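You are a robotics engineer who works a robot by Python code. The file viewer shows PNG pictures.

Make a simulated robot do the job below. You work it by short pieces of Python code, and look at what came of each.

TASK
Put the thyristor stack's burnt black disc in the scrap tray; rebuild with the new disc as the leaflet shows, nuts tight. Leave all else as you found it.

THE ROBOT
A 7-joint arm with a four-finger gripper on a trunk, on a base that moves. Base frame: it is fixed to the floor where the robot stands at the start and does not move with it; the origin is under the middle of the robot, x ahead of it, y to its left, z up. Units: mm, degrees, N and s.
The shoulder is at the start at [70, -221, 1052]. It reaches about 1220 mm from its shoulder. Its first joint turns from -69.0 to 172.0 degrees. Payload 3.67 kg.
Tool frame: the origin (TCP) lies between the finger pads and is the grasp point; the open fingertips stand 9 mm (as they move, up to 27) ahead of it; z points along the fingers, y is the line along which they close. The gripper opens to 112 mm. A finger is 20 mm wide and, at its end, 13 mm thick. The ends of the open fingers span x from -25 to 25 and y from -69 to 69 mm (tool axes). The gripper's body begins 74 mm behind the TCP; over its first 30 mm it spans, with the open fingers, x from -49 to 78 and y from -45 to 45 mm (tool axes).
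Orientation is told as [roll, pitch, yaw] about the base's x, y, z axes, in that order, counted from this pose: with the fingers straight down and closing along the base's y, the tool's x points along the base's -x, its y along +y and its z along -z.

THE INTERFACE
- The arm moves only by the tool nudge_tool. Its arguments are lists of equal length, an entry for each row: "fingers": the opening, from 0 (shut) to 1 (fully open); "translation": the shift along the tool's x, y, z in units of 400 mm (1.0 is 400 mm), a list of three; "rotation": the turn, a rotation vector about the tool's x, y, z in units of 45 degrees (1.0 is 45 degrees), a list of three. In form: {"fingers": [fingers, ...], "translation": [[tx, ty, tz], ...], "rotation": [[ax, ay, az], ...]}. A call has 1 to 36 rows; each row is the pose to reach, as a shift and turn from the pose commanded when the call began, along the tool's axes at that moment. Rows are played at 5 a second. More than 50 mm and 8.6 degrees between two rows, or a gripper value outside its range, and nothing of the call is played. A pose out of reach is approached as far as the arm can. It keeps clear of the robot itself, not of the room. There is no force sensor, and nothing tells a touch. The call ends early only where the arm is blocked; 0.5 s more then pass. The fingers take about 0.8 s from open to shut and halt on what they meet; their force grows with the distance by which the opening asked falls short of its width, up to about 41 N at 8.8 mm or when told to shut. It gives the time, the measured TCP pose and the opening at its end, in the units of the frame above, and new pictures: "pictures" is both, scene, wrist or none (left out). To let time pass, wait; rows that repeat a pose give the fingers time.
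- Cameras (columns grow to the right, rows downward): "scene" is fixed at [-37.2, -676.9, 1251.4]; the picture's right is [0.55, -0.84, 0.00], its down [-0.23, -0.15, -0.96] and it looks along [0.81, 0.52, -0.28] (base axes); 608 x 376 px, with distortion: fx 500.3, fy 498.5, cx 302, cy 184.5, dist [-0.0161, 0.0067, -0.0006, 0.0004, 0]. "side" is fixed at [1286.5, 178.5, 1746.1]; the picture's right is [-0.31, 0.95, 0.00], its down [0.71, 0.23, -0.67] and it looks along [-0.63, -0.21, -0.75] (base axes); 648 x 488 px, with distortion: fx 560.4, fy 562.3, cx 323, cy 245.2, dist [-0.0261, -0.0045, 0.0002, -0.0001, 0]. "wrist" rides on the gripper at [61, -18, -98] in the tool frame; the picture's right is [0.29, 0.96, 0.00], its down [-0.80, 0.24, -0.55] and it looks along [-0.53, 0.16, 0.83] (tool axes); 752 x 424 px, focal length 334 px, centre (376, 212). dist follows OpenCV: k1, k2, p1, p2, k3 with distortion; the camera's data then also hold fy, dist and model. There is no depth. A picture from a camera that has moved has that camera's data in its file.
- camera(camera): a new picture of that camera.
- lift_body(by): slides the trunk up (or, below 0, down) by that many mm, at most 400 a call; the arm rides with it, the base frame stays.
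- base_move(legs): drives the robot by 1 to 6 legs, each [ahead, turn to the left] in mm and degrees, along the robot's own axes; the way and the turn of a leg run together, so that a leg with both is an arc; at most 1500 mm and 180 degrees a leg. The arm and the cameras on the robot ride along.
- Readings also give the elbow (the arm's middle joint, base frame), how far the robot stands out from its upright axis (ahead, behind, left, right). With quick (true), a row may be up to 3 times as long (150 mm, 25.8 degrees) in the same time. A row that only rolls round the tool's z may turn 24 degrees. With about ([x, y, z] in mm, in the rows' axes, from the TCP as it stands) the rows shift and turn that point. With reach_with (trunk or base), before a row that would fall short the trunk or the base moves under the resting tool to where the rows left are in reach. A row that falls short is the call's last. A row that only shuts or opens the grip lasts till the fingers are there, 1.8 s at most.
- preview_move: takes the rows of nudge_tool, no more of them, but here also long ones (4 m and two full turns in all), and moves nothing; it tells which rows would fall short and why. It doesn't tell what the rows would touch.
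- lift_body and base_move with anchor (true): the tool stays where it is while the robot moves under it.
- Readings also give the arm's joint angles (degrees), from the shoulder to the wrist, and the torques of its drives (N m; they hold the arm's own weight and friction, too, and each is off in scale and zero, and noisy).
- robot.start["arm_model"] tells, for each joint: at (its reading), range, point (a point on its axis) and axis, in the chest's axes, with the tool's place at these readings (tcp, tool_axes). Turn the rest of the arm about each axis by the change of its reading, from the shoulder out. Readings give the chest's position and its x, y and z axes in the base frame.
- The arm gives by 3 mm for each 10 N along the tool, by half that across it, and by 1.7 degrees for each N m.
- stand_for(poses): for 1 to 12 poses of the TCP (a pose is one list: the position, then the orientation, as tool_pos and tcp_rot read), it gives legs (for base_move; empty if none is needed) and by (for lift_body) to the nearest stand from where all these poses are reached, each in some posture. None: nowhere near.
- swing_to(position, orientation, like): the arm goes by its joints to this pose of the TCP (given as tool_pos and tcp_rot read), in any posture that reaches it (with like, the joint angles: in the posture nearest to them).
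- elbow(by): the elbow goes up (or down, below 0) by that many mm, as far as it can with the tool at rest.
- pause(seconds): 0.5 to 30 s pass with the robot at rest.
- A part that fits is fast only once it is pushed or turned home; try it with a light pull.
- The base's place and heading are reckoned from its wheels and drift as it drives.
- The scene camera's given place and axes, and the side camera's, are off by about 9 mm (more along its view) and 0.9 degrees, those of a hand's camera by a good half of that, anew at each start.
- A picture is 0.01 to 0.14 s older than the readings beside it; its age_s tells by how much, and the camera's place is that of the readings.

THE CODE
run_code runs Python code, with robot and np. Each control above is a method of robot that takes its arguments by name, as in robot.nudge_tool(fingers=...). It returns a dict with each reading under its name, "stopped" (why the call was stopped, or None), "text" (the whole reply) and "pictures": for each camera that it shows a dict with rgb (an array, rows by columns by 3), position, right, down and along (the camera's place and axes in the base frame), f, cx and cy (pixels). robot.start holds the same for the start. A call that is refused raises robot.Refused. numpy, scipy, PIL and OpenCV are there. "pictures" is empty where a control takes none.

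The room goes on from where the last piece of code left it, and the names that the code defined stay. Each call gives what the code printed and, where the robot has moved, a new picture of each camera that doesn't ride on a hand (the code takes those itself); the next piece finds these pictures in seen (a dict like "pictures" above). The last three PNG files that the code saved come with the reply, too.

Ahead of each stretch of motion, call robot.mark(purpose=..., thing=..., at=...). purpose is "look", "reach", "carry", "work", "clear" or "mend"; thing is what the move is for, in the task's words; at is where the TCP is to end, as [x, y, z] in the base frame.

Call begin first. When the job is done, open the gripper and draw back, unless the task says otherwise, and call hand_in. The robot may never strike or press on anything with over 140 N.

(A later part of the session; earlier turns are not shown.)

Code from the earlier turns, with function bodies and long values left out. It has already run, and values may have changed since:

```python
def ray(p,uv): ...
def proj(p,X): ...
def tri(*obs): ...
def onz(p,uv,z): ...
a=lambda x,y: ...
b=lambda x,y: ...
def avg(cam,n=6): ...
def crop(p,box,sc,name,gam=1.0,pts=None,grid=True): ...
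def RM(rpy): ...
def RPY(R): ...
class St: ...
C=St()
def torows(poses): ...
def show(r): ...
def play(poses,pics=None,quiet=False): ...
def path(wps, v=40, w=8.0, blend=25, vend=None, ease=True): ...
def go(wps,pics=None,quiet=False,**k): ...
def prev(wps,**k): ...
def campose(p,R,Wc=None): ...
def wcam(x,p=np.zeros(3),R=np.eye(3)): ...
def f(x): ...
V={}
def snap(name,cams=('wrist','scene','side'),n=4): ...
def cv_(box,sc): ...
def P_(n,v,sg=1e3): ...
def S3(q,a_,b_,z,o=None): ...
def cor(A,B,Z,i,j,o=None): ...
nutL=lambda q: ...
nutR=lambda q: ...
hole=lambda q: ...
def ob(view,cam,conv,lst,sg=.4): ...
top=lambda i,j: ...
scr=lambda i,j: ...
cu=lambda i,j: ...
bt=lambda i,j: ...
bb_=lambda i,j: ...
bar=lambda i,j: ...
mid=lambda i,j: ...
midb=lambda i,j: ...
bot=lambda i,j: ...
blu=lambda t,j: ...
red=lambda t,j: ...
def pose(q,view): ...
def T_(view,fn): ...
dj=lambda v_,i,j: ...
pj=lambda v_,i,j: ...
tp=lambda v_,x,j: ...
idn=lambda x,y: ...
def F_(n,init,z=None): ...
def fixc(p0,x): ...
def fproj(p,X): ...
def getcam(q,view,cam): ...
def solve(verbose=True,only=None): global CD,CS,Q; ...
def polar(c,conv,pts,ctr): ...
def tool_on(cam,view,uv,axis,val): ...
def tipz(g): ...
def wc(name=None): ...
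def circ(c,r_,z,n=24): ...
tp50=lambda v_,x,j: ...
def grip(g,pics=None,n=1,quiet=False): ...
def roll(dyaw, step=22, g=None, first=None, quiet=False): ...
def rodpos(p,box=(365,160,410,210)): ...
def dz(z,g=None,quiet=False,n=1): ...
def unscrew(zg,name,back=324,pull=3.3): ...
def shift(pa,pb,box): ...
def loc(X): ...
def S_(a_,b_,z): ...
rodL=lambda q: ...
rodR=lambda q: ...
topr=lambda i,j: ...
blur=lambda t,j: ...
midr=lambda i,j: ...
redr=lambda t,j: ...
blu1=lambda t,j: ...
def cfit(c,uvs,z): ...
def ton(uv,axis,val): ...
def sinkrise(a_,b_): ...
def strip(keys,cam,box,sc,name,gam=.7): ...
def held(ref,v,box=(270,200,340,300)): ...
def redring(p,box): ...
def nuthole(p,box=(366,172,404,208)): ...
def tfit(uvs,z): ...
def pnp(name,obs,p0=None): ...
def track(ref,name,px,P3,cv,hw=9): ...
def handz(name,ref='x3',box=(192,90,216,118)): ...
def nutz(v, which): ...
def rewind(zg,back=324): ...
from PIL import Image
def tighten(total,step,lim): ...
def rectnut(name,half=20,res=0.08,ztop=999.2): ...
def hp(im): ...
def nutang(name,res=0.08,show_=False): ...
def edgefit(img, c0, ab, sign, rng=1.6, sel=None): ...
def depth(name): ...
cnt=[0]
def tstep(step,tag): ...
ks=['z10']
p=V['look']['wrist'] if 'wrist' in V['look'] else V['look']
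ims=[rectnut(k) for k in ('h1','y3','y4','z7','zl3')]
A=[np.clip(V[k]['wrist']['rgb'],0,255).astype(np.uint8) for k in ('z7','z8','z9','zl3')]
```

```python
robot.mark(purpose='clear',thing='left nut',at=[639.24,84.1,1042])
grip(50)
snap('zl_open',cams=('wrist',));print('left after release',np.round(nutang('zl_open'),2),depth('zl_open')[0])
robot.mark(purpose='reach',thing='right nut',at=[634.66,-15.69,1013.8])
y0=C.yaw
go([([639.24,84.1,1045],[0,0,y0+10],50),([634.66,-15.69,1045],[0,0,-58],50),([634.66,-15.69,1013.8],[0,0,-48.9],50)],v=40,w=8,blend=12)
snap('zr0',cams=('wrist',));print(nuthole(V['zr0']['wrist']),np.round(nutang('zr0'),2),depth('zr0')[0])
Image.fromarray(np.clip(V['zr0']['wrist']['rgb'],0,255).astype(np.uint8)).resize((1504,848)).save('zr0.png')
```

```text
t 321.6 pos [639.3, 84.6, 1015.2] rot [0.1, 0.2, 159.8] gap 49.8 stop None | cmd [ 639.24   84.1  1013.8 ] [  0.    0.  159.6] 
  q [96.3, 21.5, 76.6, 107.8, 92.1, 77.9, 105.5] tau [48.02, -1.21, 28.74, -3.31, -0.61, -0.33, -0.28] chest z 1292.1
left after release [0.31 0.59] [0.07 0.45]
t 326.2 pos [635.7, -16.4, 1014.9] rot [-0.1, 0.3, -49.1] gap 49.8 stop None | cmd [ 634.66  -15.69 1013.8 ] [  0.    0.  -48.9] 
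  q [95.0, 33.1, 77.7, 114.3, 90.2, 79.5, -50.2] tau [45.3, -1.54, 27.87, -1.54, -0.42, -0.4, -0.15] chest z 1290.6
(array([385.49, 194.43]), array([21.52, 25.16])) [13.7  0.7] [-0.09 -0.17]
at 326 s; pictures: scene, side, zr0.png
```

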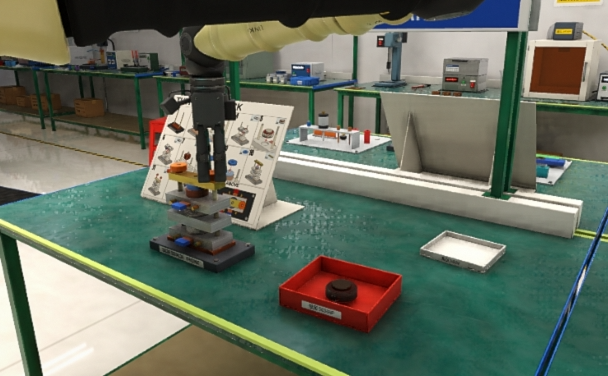

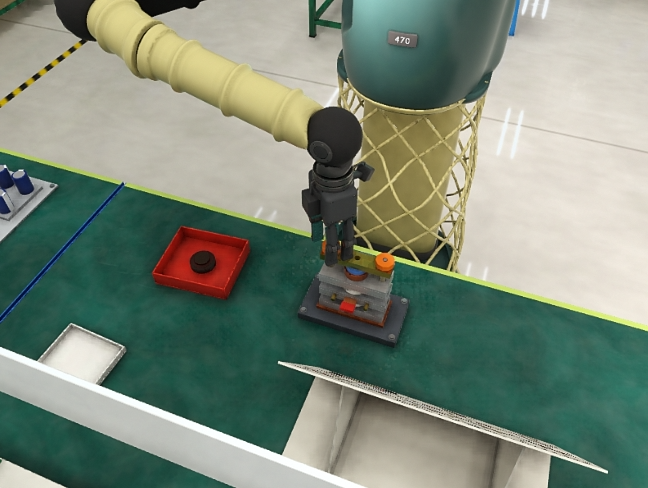

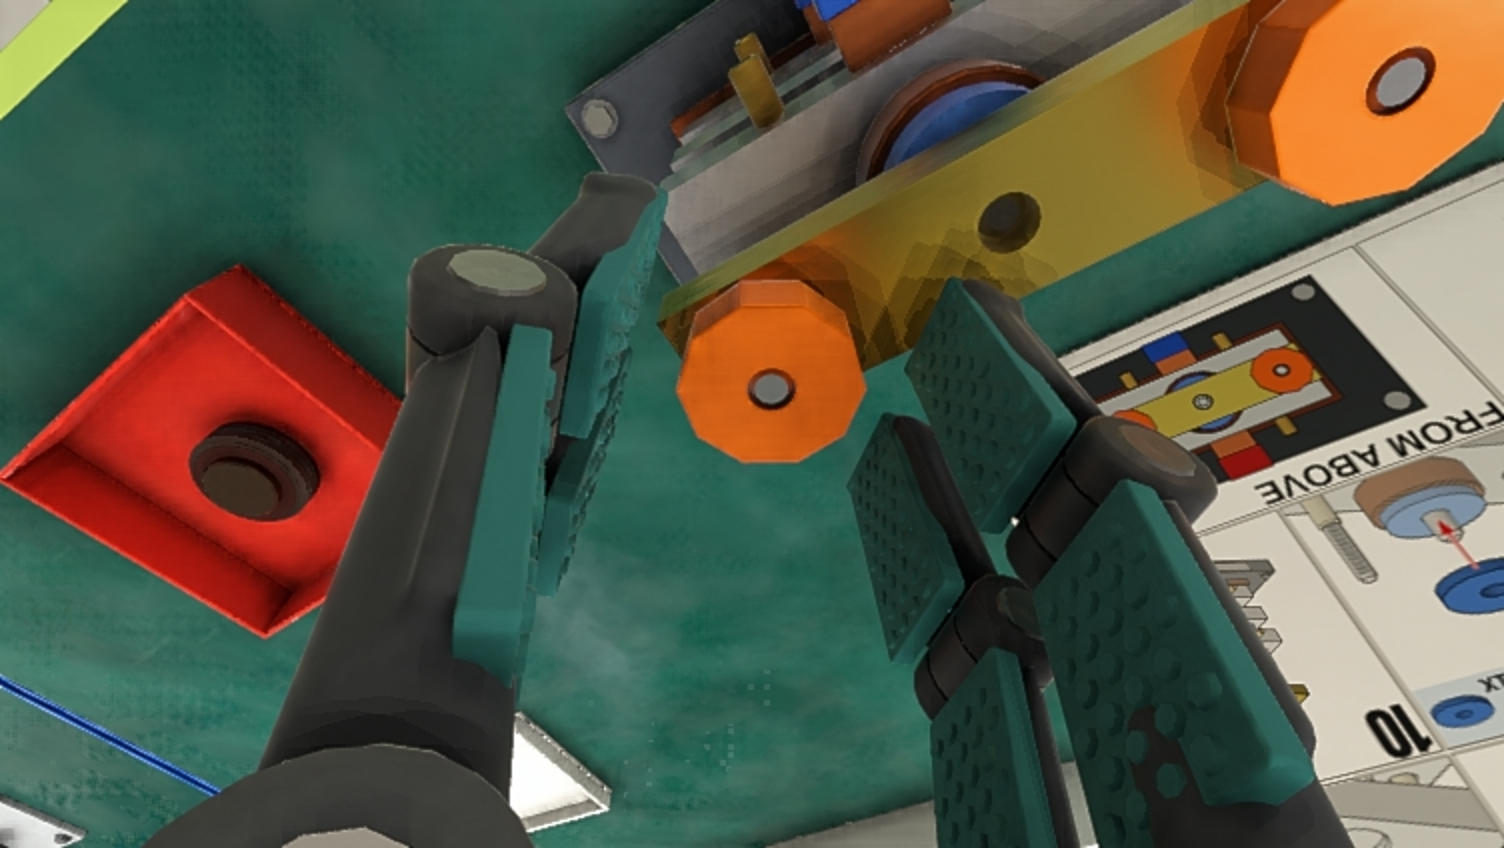

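```python
grip(0)
robot.mark(purpose='work',thing='right nut',at=[634.66,-15.69,1013.8])
ks=[]
for st in (24,24,24,18,18,12,12,12):
    r,k=tstep(st,'zr');ks.append(k)
    if r['stopped'] or r['joint torques'][6]>0.72: break
strip(ks[-4:],'wrist',(320,120,450,250),3,'zz2.png',0.7)
```

```text
t 327.0 pos [634.5, -15.0, 1015.3] rot [-0.1, 0.1, -49.2] gap 29.9 stop None | cmd [ 634.66  -15.69 1013.8 ] [  0.    0.  -48.9] 
  q [95.1, 33.1, 77.8, 114.4, 90.2, 79.5, -50.2] tau [45.14, -2.38, 27.42, -1.51, 0.22, -0.76, -0.21] chest z 1290.6
zr4 yaw -72.9 lag 0.1 gap 29.9 tau7 -0.26 nut [1.91 0.47] depth [-0.01  0.01] None
zr5 yaw -96.9 lag -0.2 gap 29.9 tau7 -0.09 nut [26.   0.5] depth [-0.06  0.19] None
zr6 yaw -120.9 lag 0.2 gap 29.9 tau7 -0.19 nut [13.84  0.4 ] depth [-0.05  0.31] None
zr7 yaw -138.9 lag 0.4 gap 29.9 tau7 -0.07 nut [31.05  0.42] depth [0.02 0.29] None
zr8 yaw -156.9 lag 1.1 gap 29.8 tau7 0.15 nut [11.14  0.4 ] depth [-0.01  0.38] None
zr9 yaw -168.9 lag 0.9 gap 29.7 tau7 0.33 nut [19.23  0.28] depth [-0.03  0.42] None
zr10 yaw -180.9 lag 1.6 gap 30.2 tau7 0.37 nut [25.47  0.32] depth [0.05 0.41] None
zr11 yaw -192.9 lag 2.0 gap 30.7 tau7 0.3 nut [35.37  0.42] depth [0.01 0.36] None
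at 332 s; pictures: scene, side, zz2.png
```

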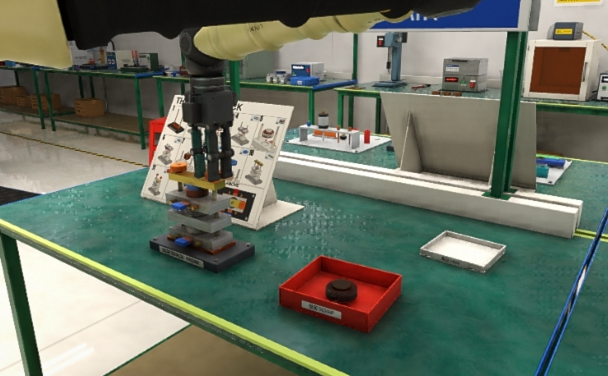

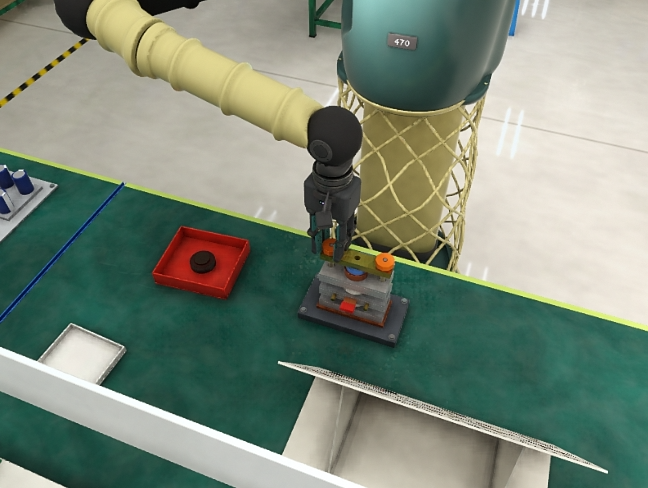

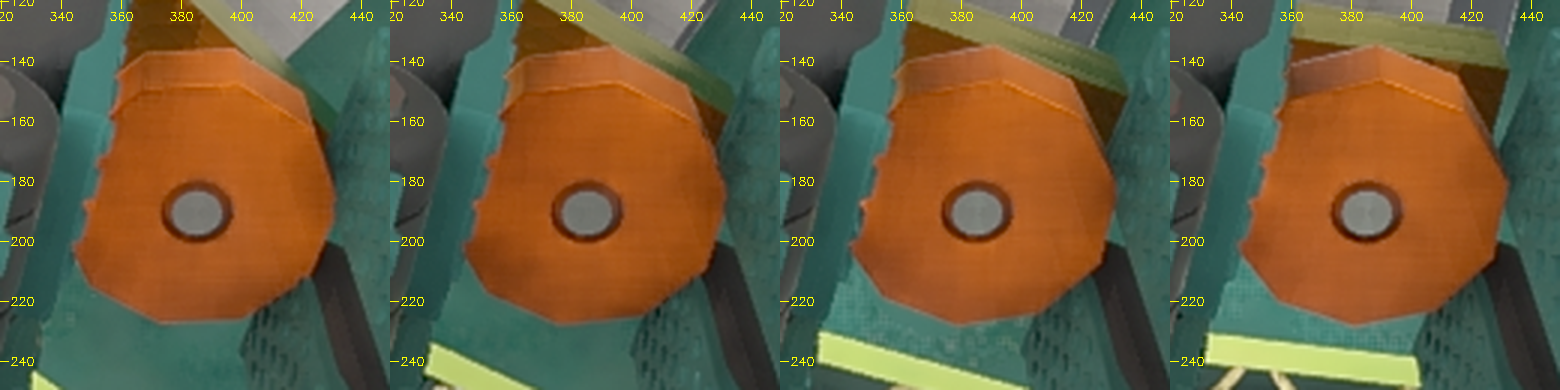

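```python
ks=[]
for st in (12,10,8,6,6):
    r,k=tstep(st,'zr');ks.append(k)
    if r['stopped'] or r['joint torques'][6]>0.78: break
strip(ks[-4:],'wrist',(320,120,450,250),3,'zz2.png',0.7)
```

```text
zr12 yaw -204.9 lag 2.4 gap 31.1 tau7 0.54 nut [7.85 0.33] depth [0.01 0.46] None
zr13 yaw -214.9 lag 2.9 gap 31.6 tau7 0.88 nut [14.59  0.41] depth [0.02 0.48] None
at 333 s; pictures: scene, side, zz2.png
```

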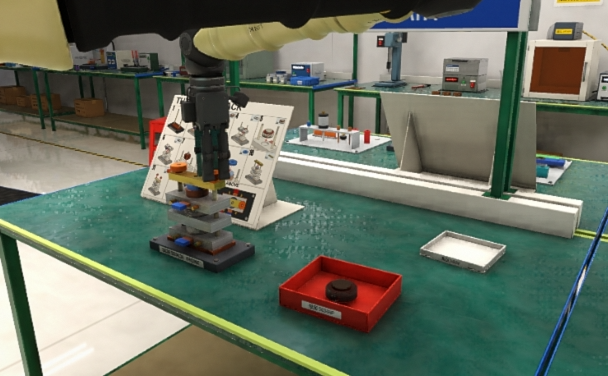

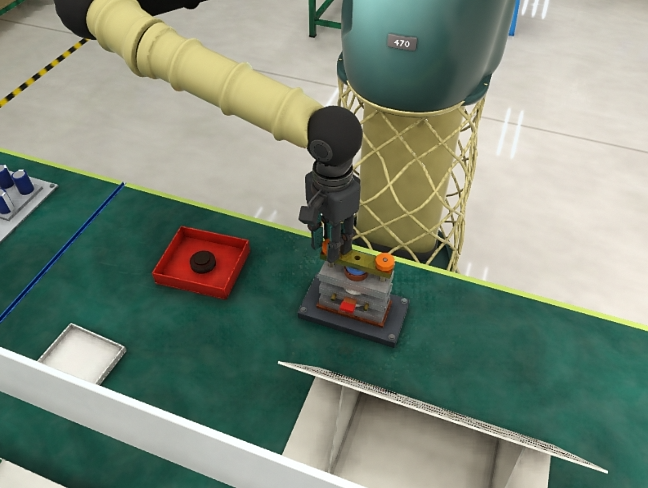

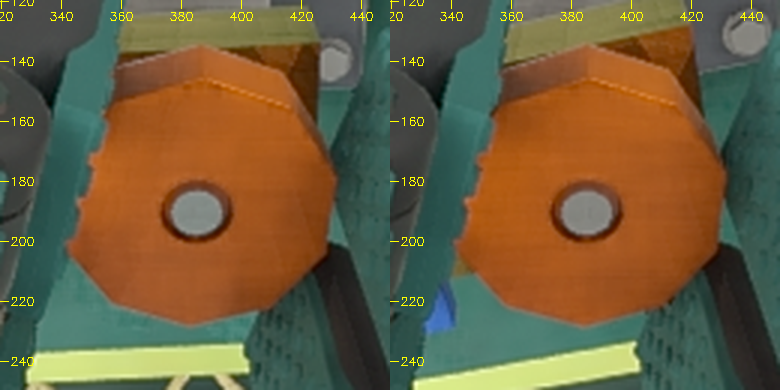

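```python
robot.mark(purpose='clear',thing='right nut',at=[590,-20,1130])
grip(52)
snap('zr_open',cams=('wrist',));print('right after release',np.round(nutang('zr_open'),2),depth('zr_open')[0])
y0=C.yaw
go([([634.66,-15.69,1060],[0,0,y0],70),([590,-20,1130],[0,0,y0+15],100)],v=40,w=8,blend=20)
snap('end',n=6)
Image.fromarray(np.clip(V['end']['wrist']['rgb'],0,255).astype(np.uint8)).resize((1504,848)).save('endw.png')
strip(['first','end'],'scene',(130,140,280,285),6,'ends.png',0.7)
strip(['first','end'],'side',(285,225,420,355),6,'endd.png',0.7)
```

```text
t 334.3 pos [636.0, -14.8, 1016.9] rot [0.1, 0.1, 145.2] gap 52.2 stop None | cmd [ 634.66  -15.69 1013.8 ] [  0.    0.  145.1] 
  q [96.3, 32.9, 77.2, 114.4, 91.0, 79.4, 115.6] tau [44.67, -2.6, 27.54, -3.28, -0.41, -0.16, -0.17] chest z 1283.8
right after release [15.29  0.57] [0.11 0.41]
t 336.0 pos [590.6, -20.4, 1131.9] rot [-0.1, 0.3, 159.9] gap 99.9 stop None | cmd [ 590.  -20. 1130.] [  0.    0.  160.1] 
  q [103.2, 35.4, 83.5, 120.5, 99.6, 85.6, 104.2] tau [41.58, -2.78, 26.86, -6.75, -0.39, -0.02, -0.23] chest z 1286.9
at 336 s; pictures: scene, side, endw.png, ends.png, endd.png
```

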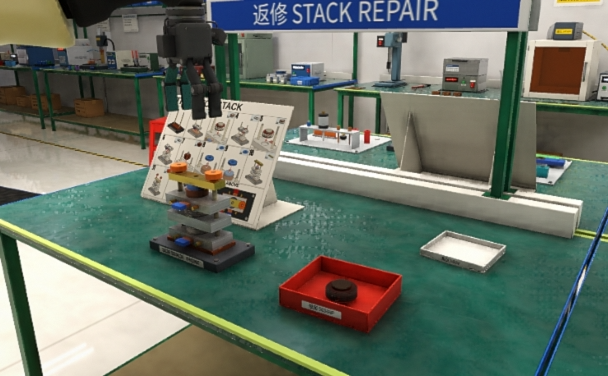

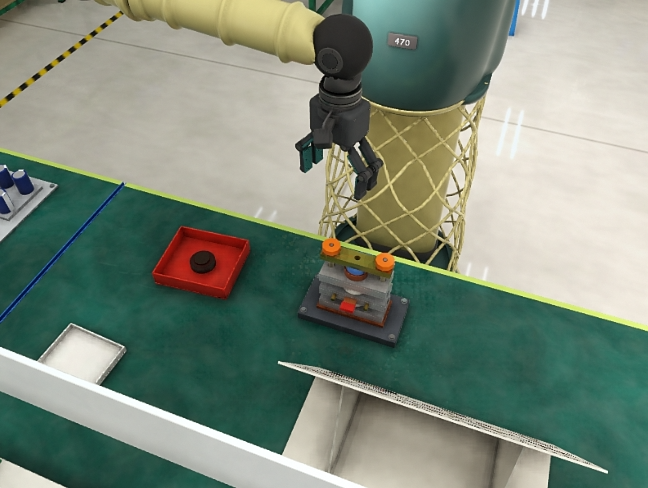

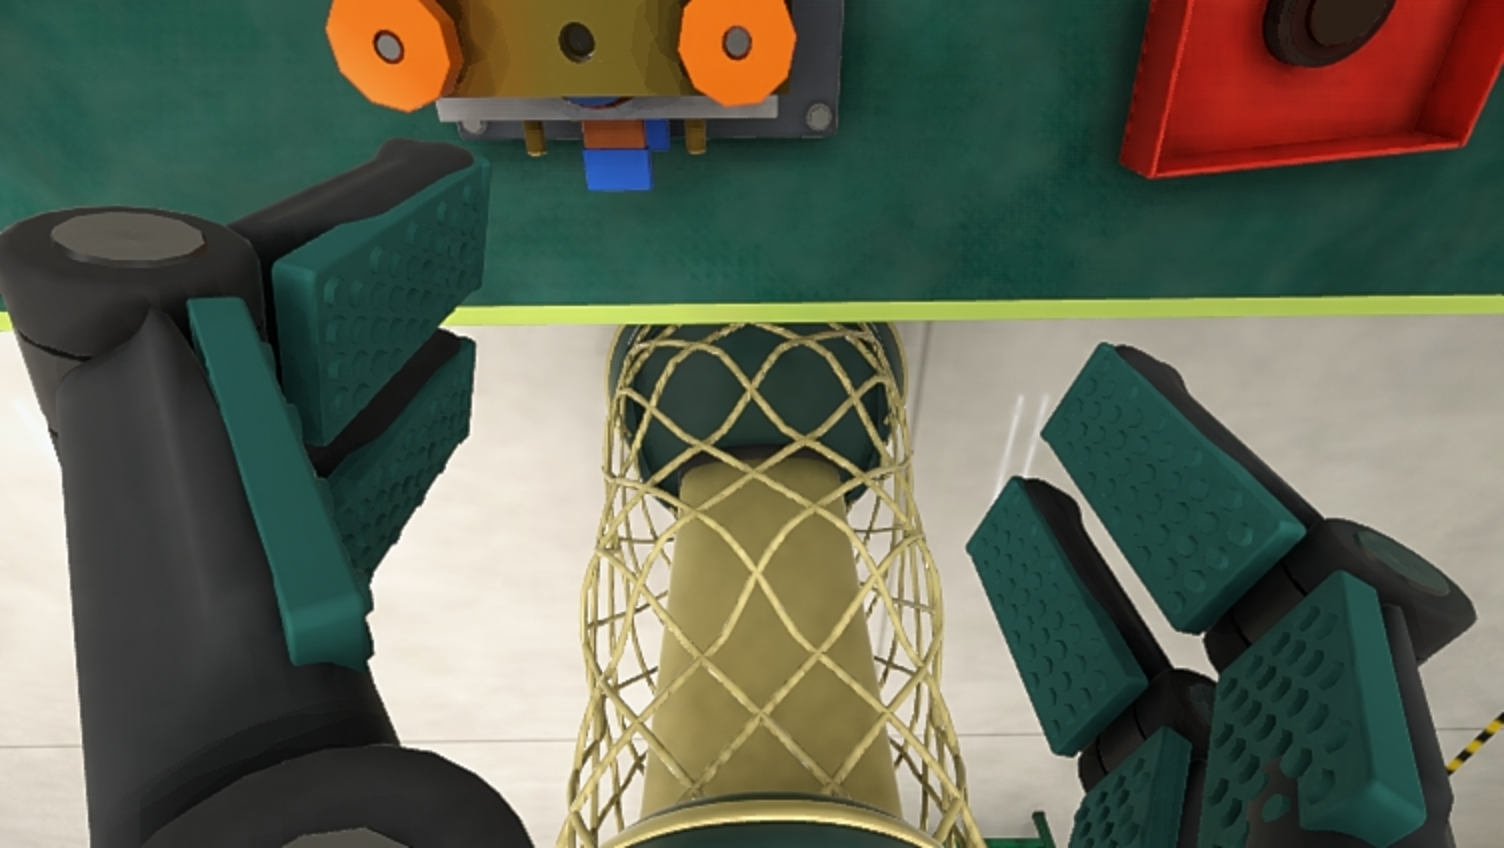

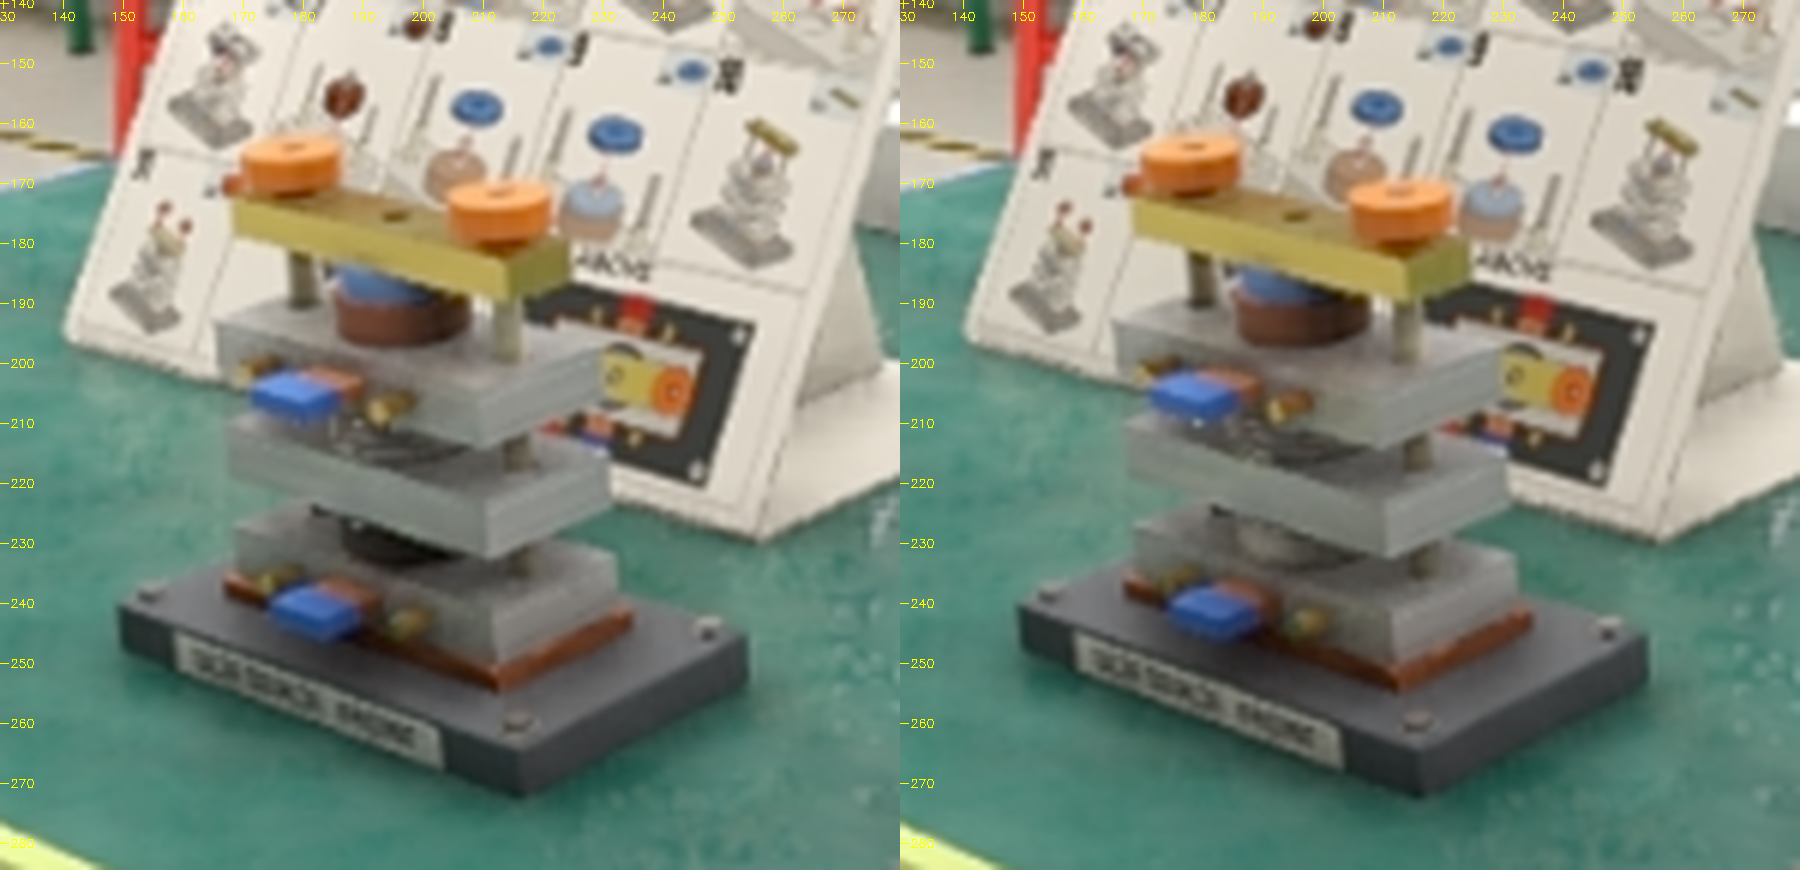

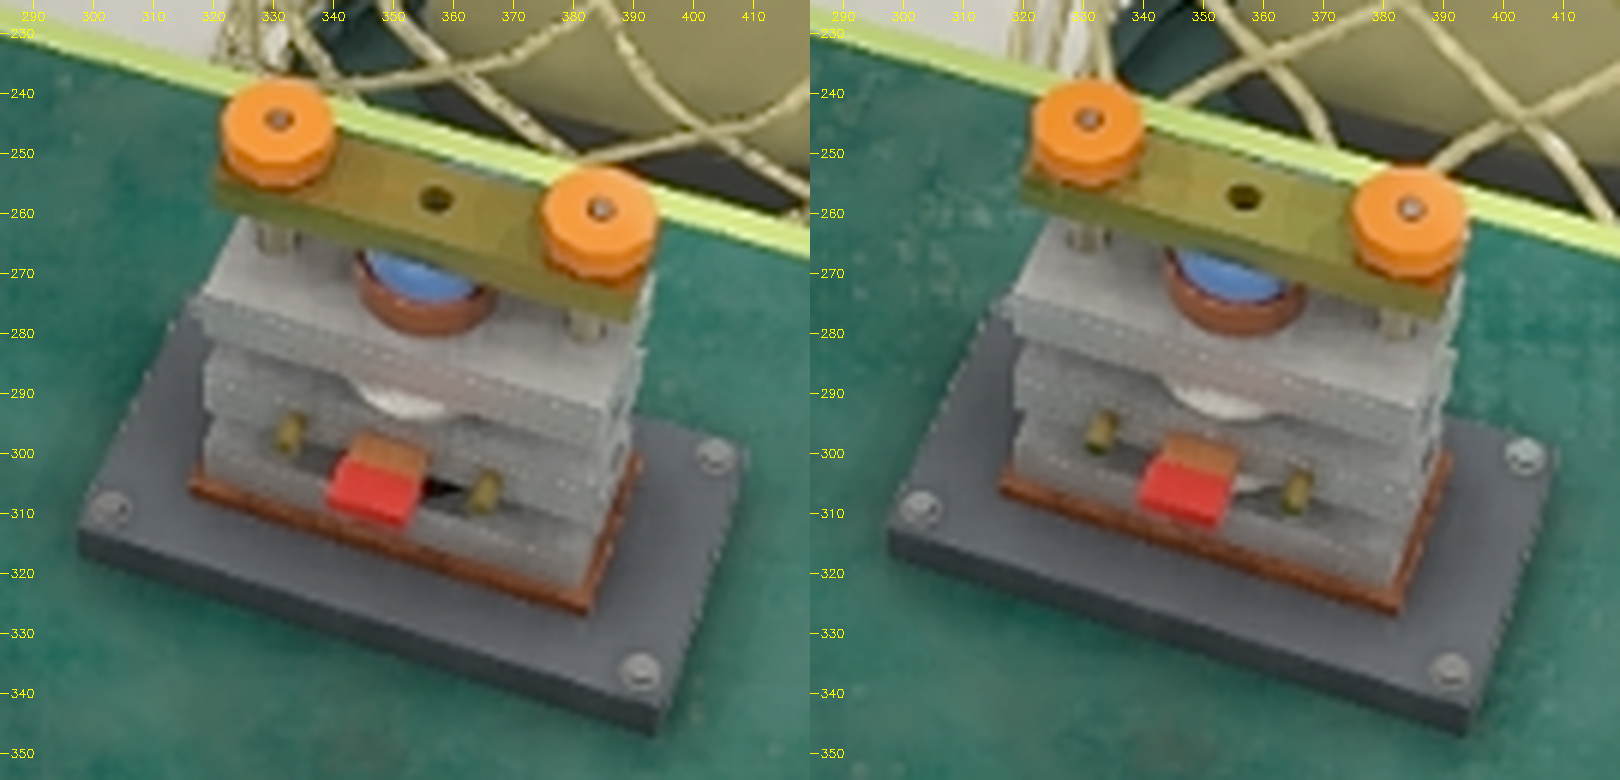

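```python
a,b=V['first']['scene'],V['end']['scene']
for nm,box in dict(base=(148,235,256,274),bar=(166,170,228,191),nutL=(168,160,189,174),nutR=(202,167,223,182),top=(165,193,232,214),mid=(166,212,232,232),scrap=(278,295,404,334),white=(418,240,508,274),leaf=(235,110,305,230)).items():
    print(nm,np.round(shift(a,b,box),2))
A=[np.clip(V[k][c]['rgb'],0,255).astype(np.uint8) for c in ('scene',) for k in ('first','end')]
B=[np.clip(V[k]['side']['rgb'],0,255).astype(np.uint8)[112:488,:608] for k in ('first','end')]
Image.fromarray(np.vstack([np.hstack(A),np.hstack(B)])).resize((1824,1128),Image.BICUBIC).save('cmp.png')
```

```text
base [-0.07  0.  ]
bar [-0.1 -0.1]
nutL [ 0.07 -0.08]
nutR [-0.  -0.1]
top [-0.24  0.05]
mid [-0.2  -0.03]
scrap [0.37 0.48]
white [ 0.08 -0.16]
leaf [ 0.02 -0.  ]
at 336 s; pictures: cmp.png
```

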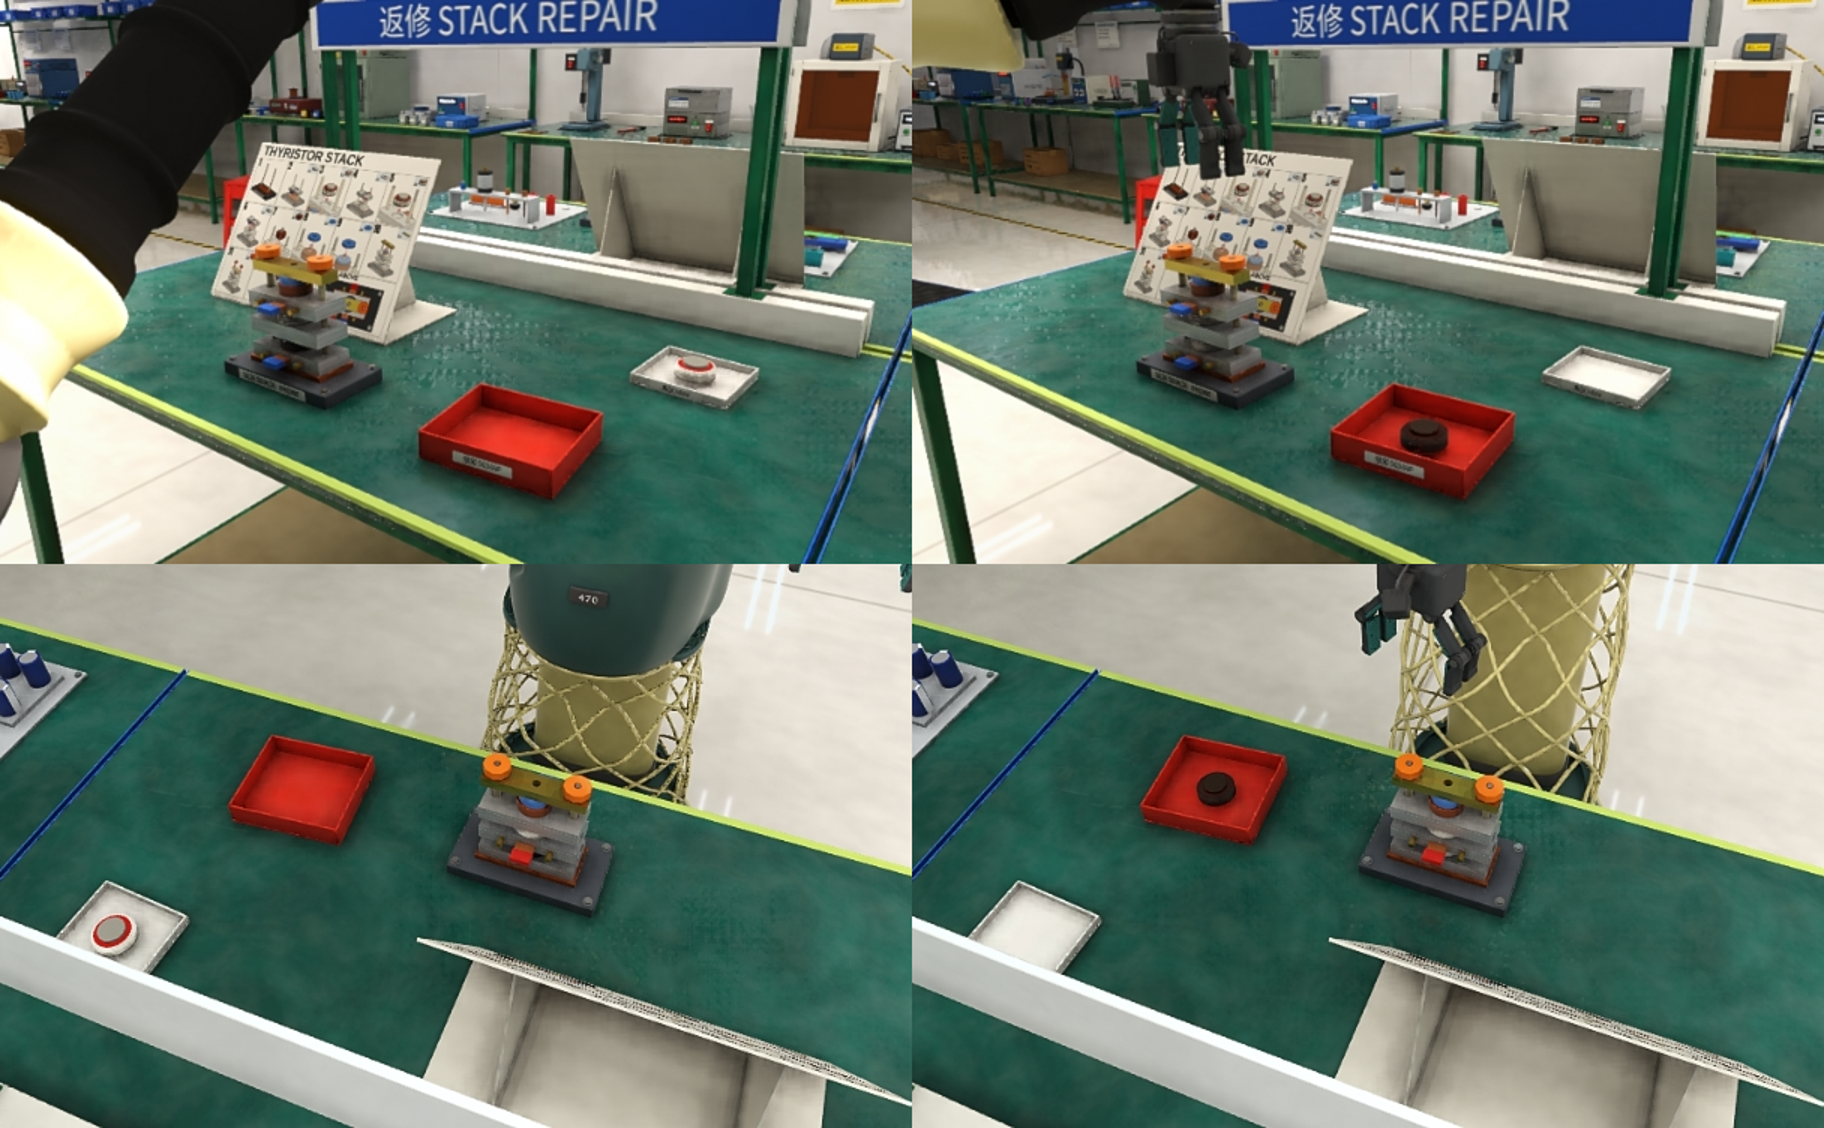

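Request:
hand_in()

```text
Handed in.
```

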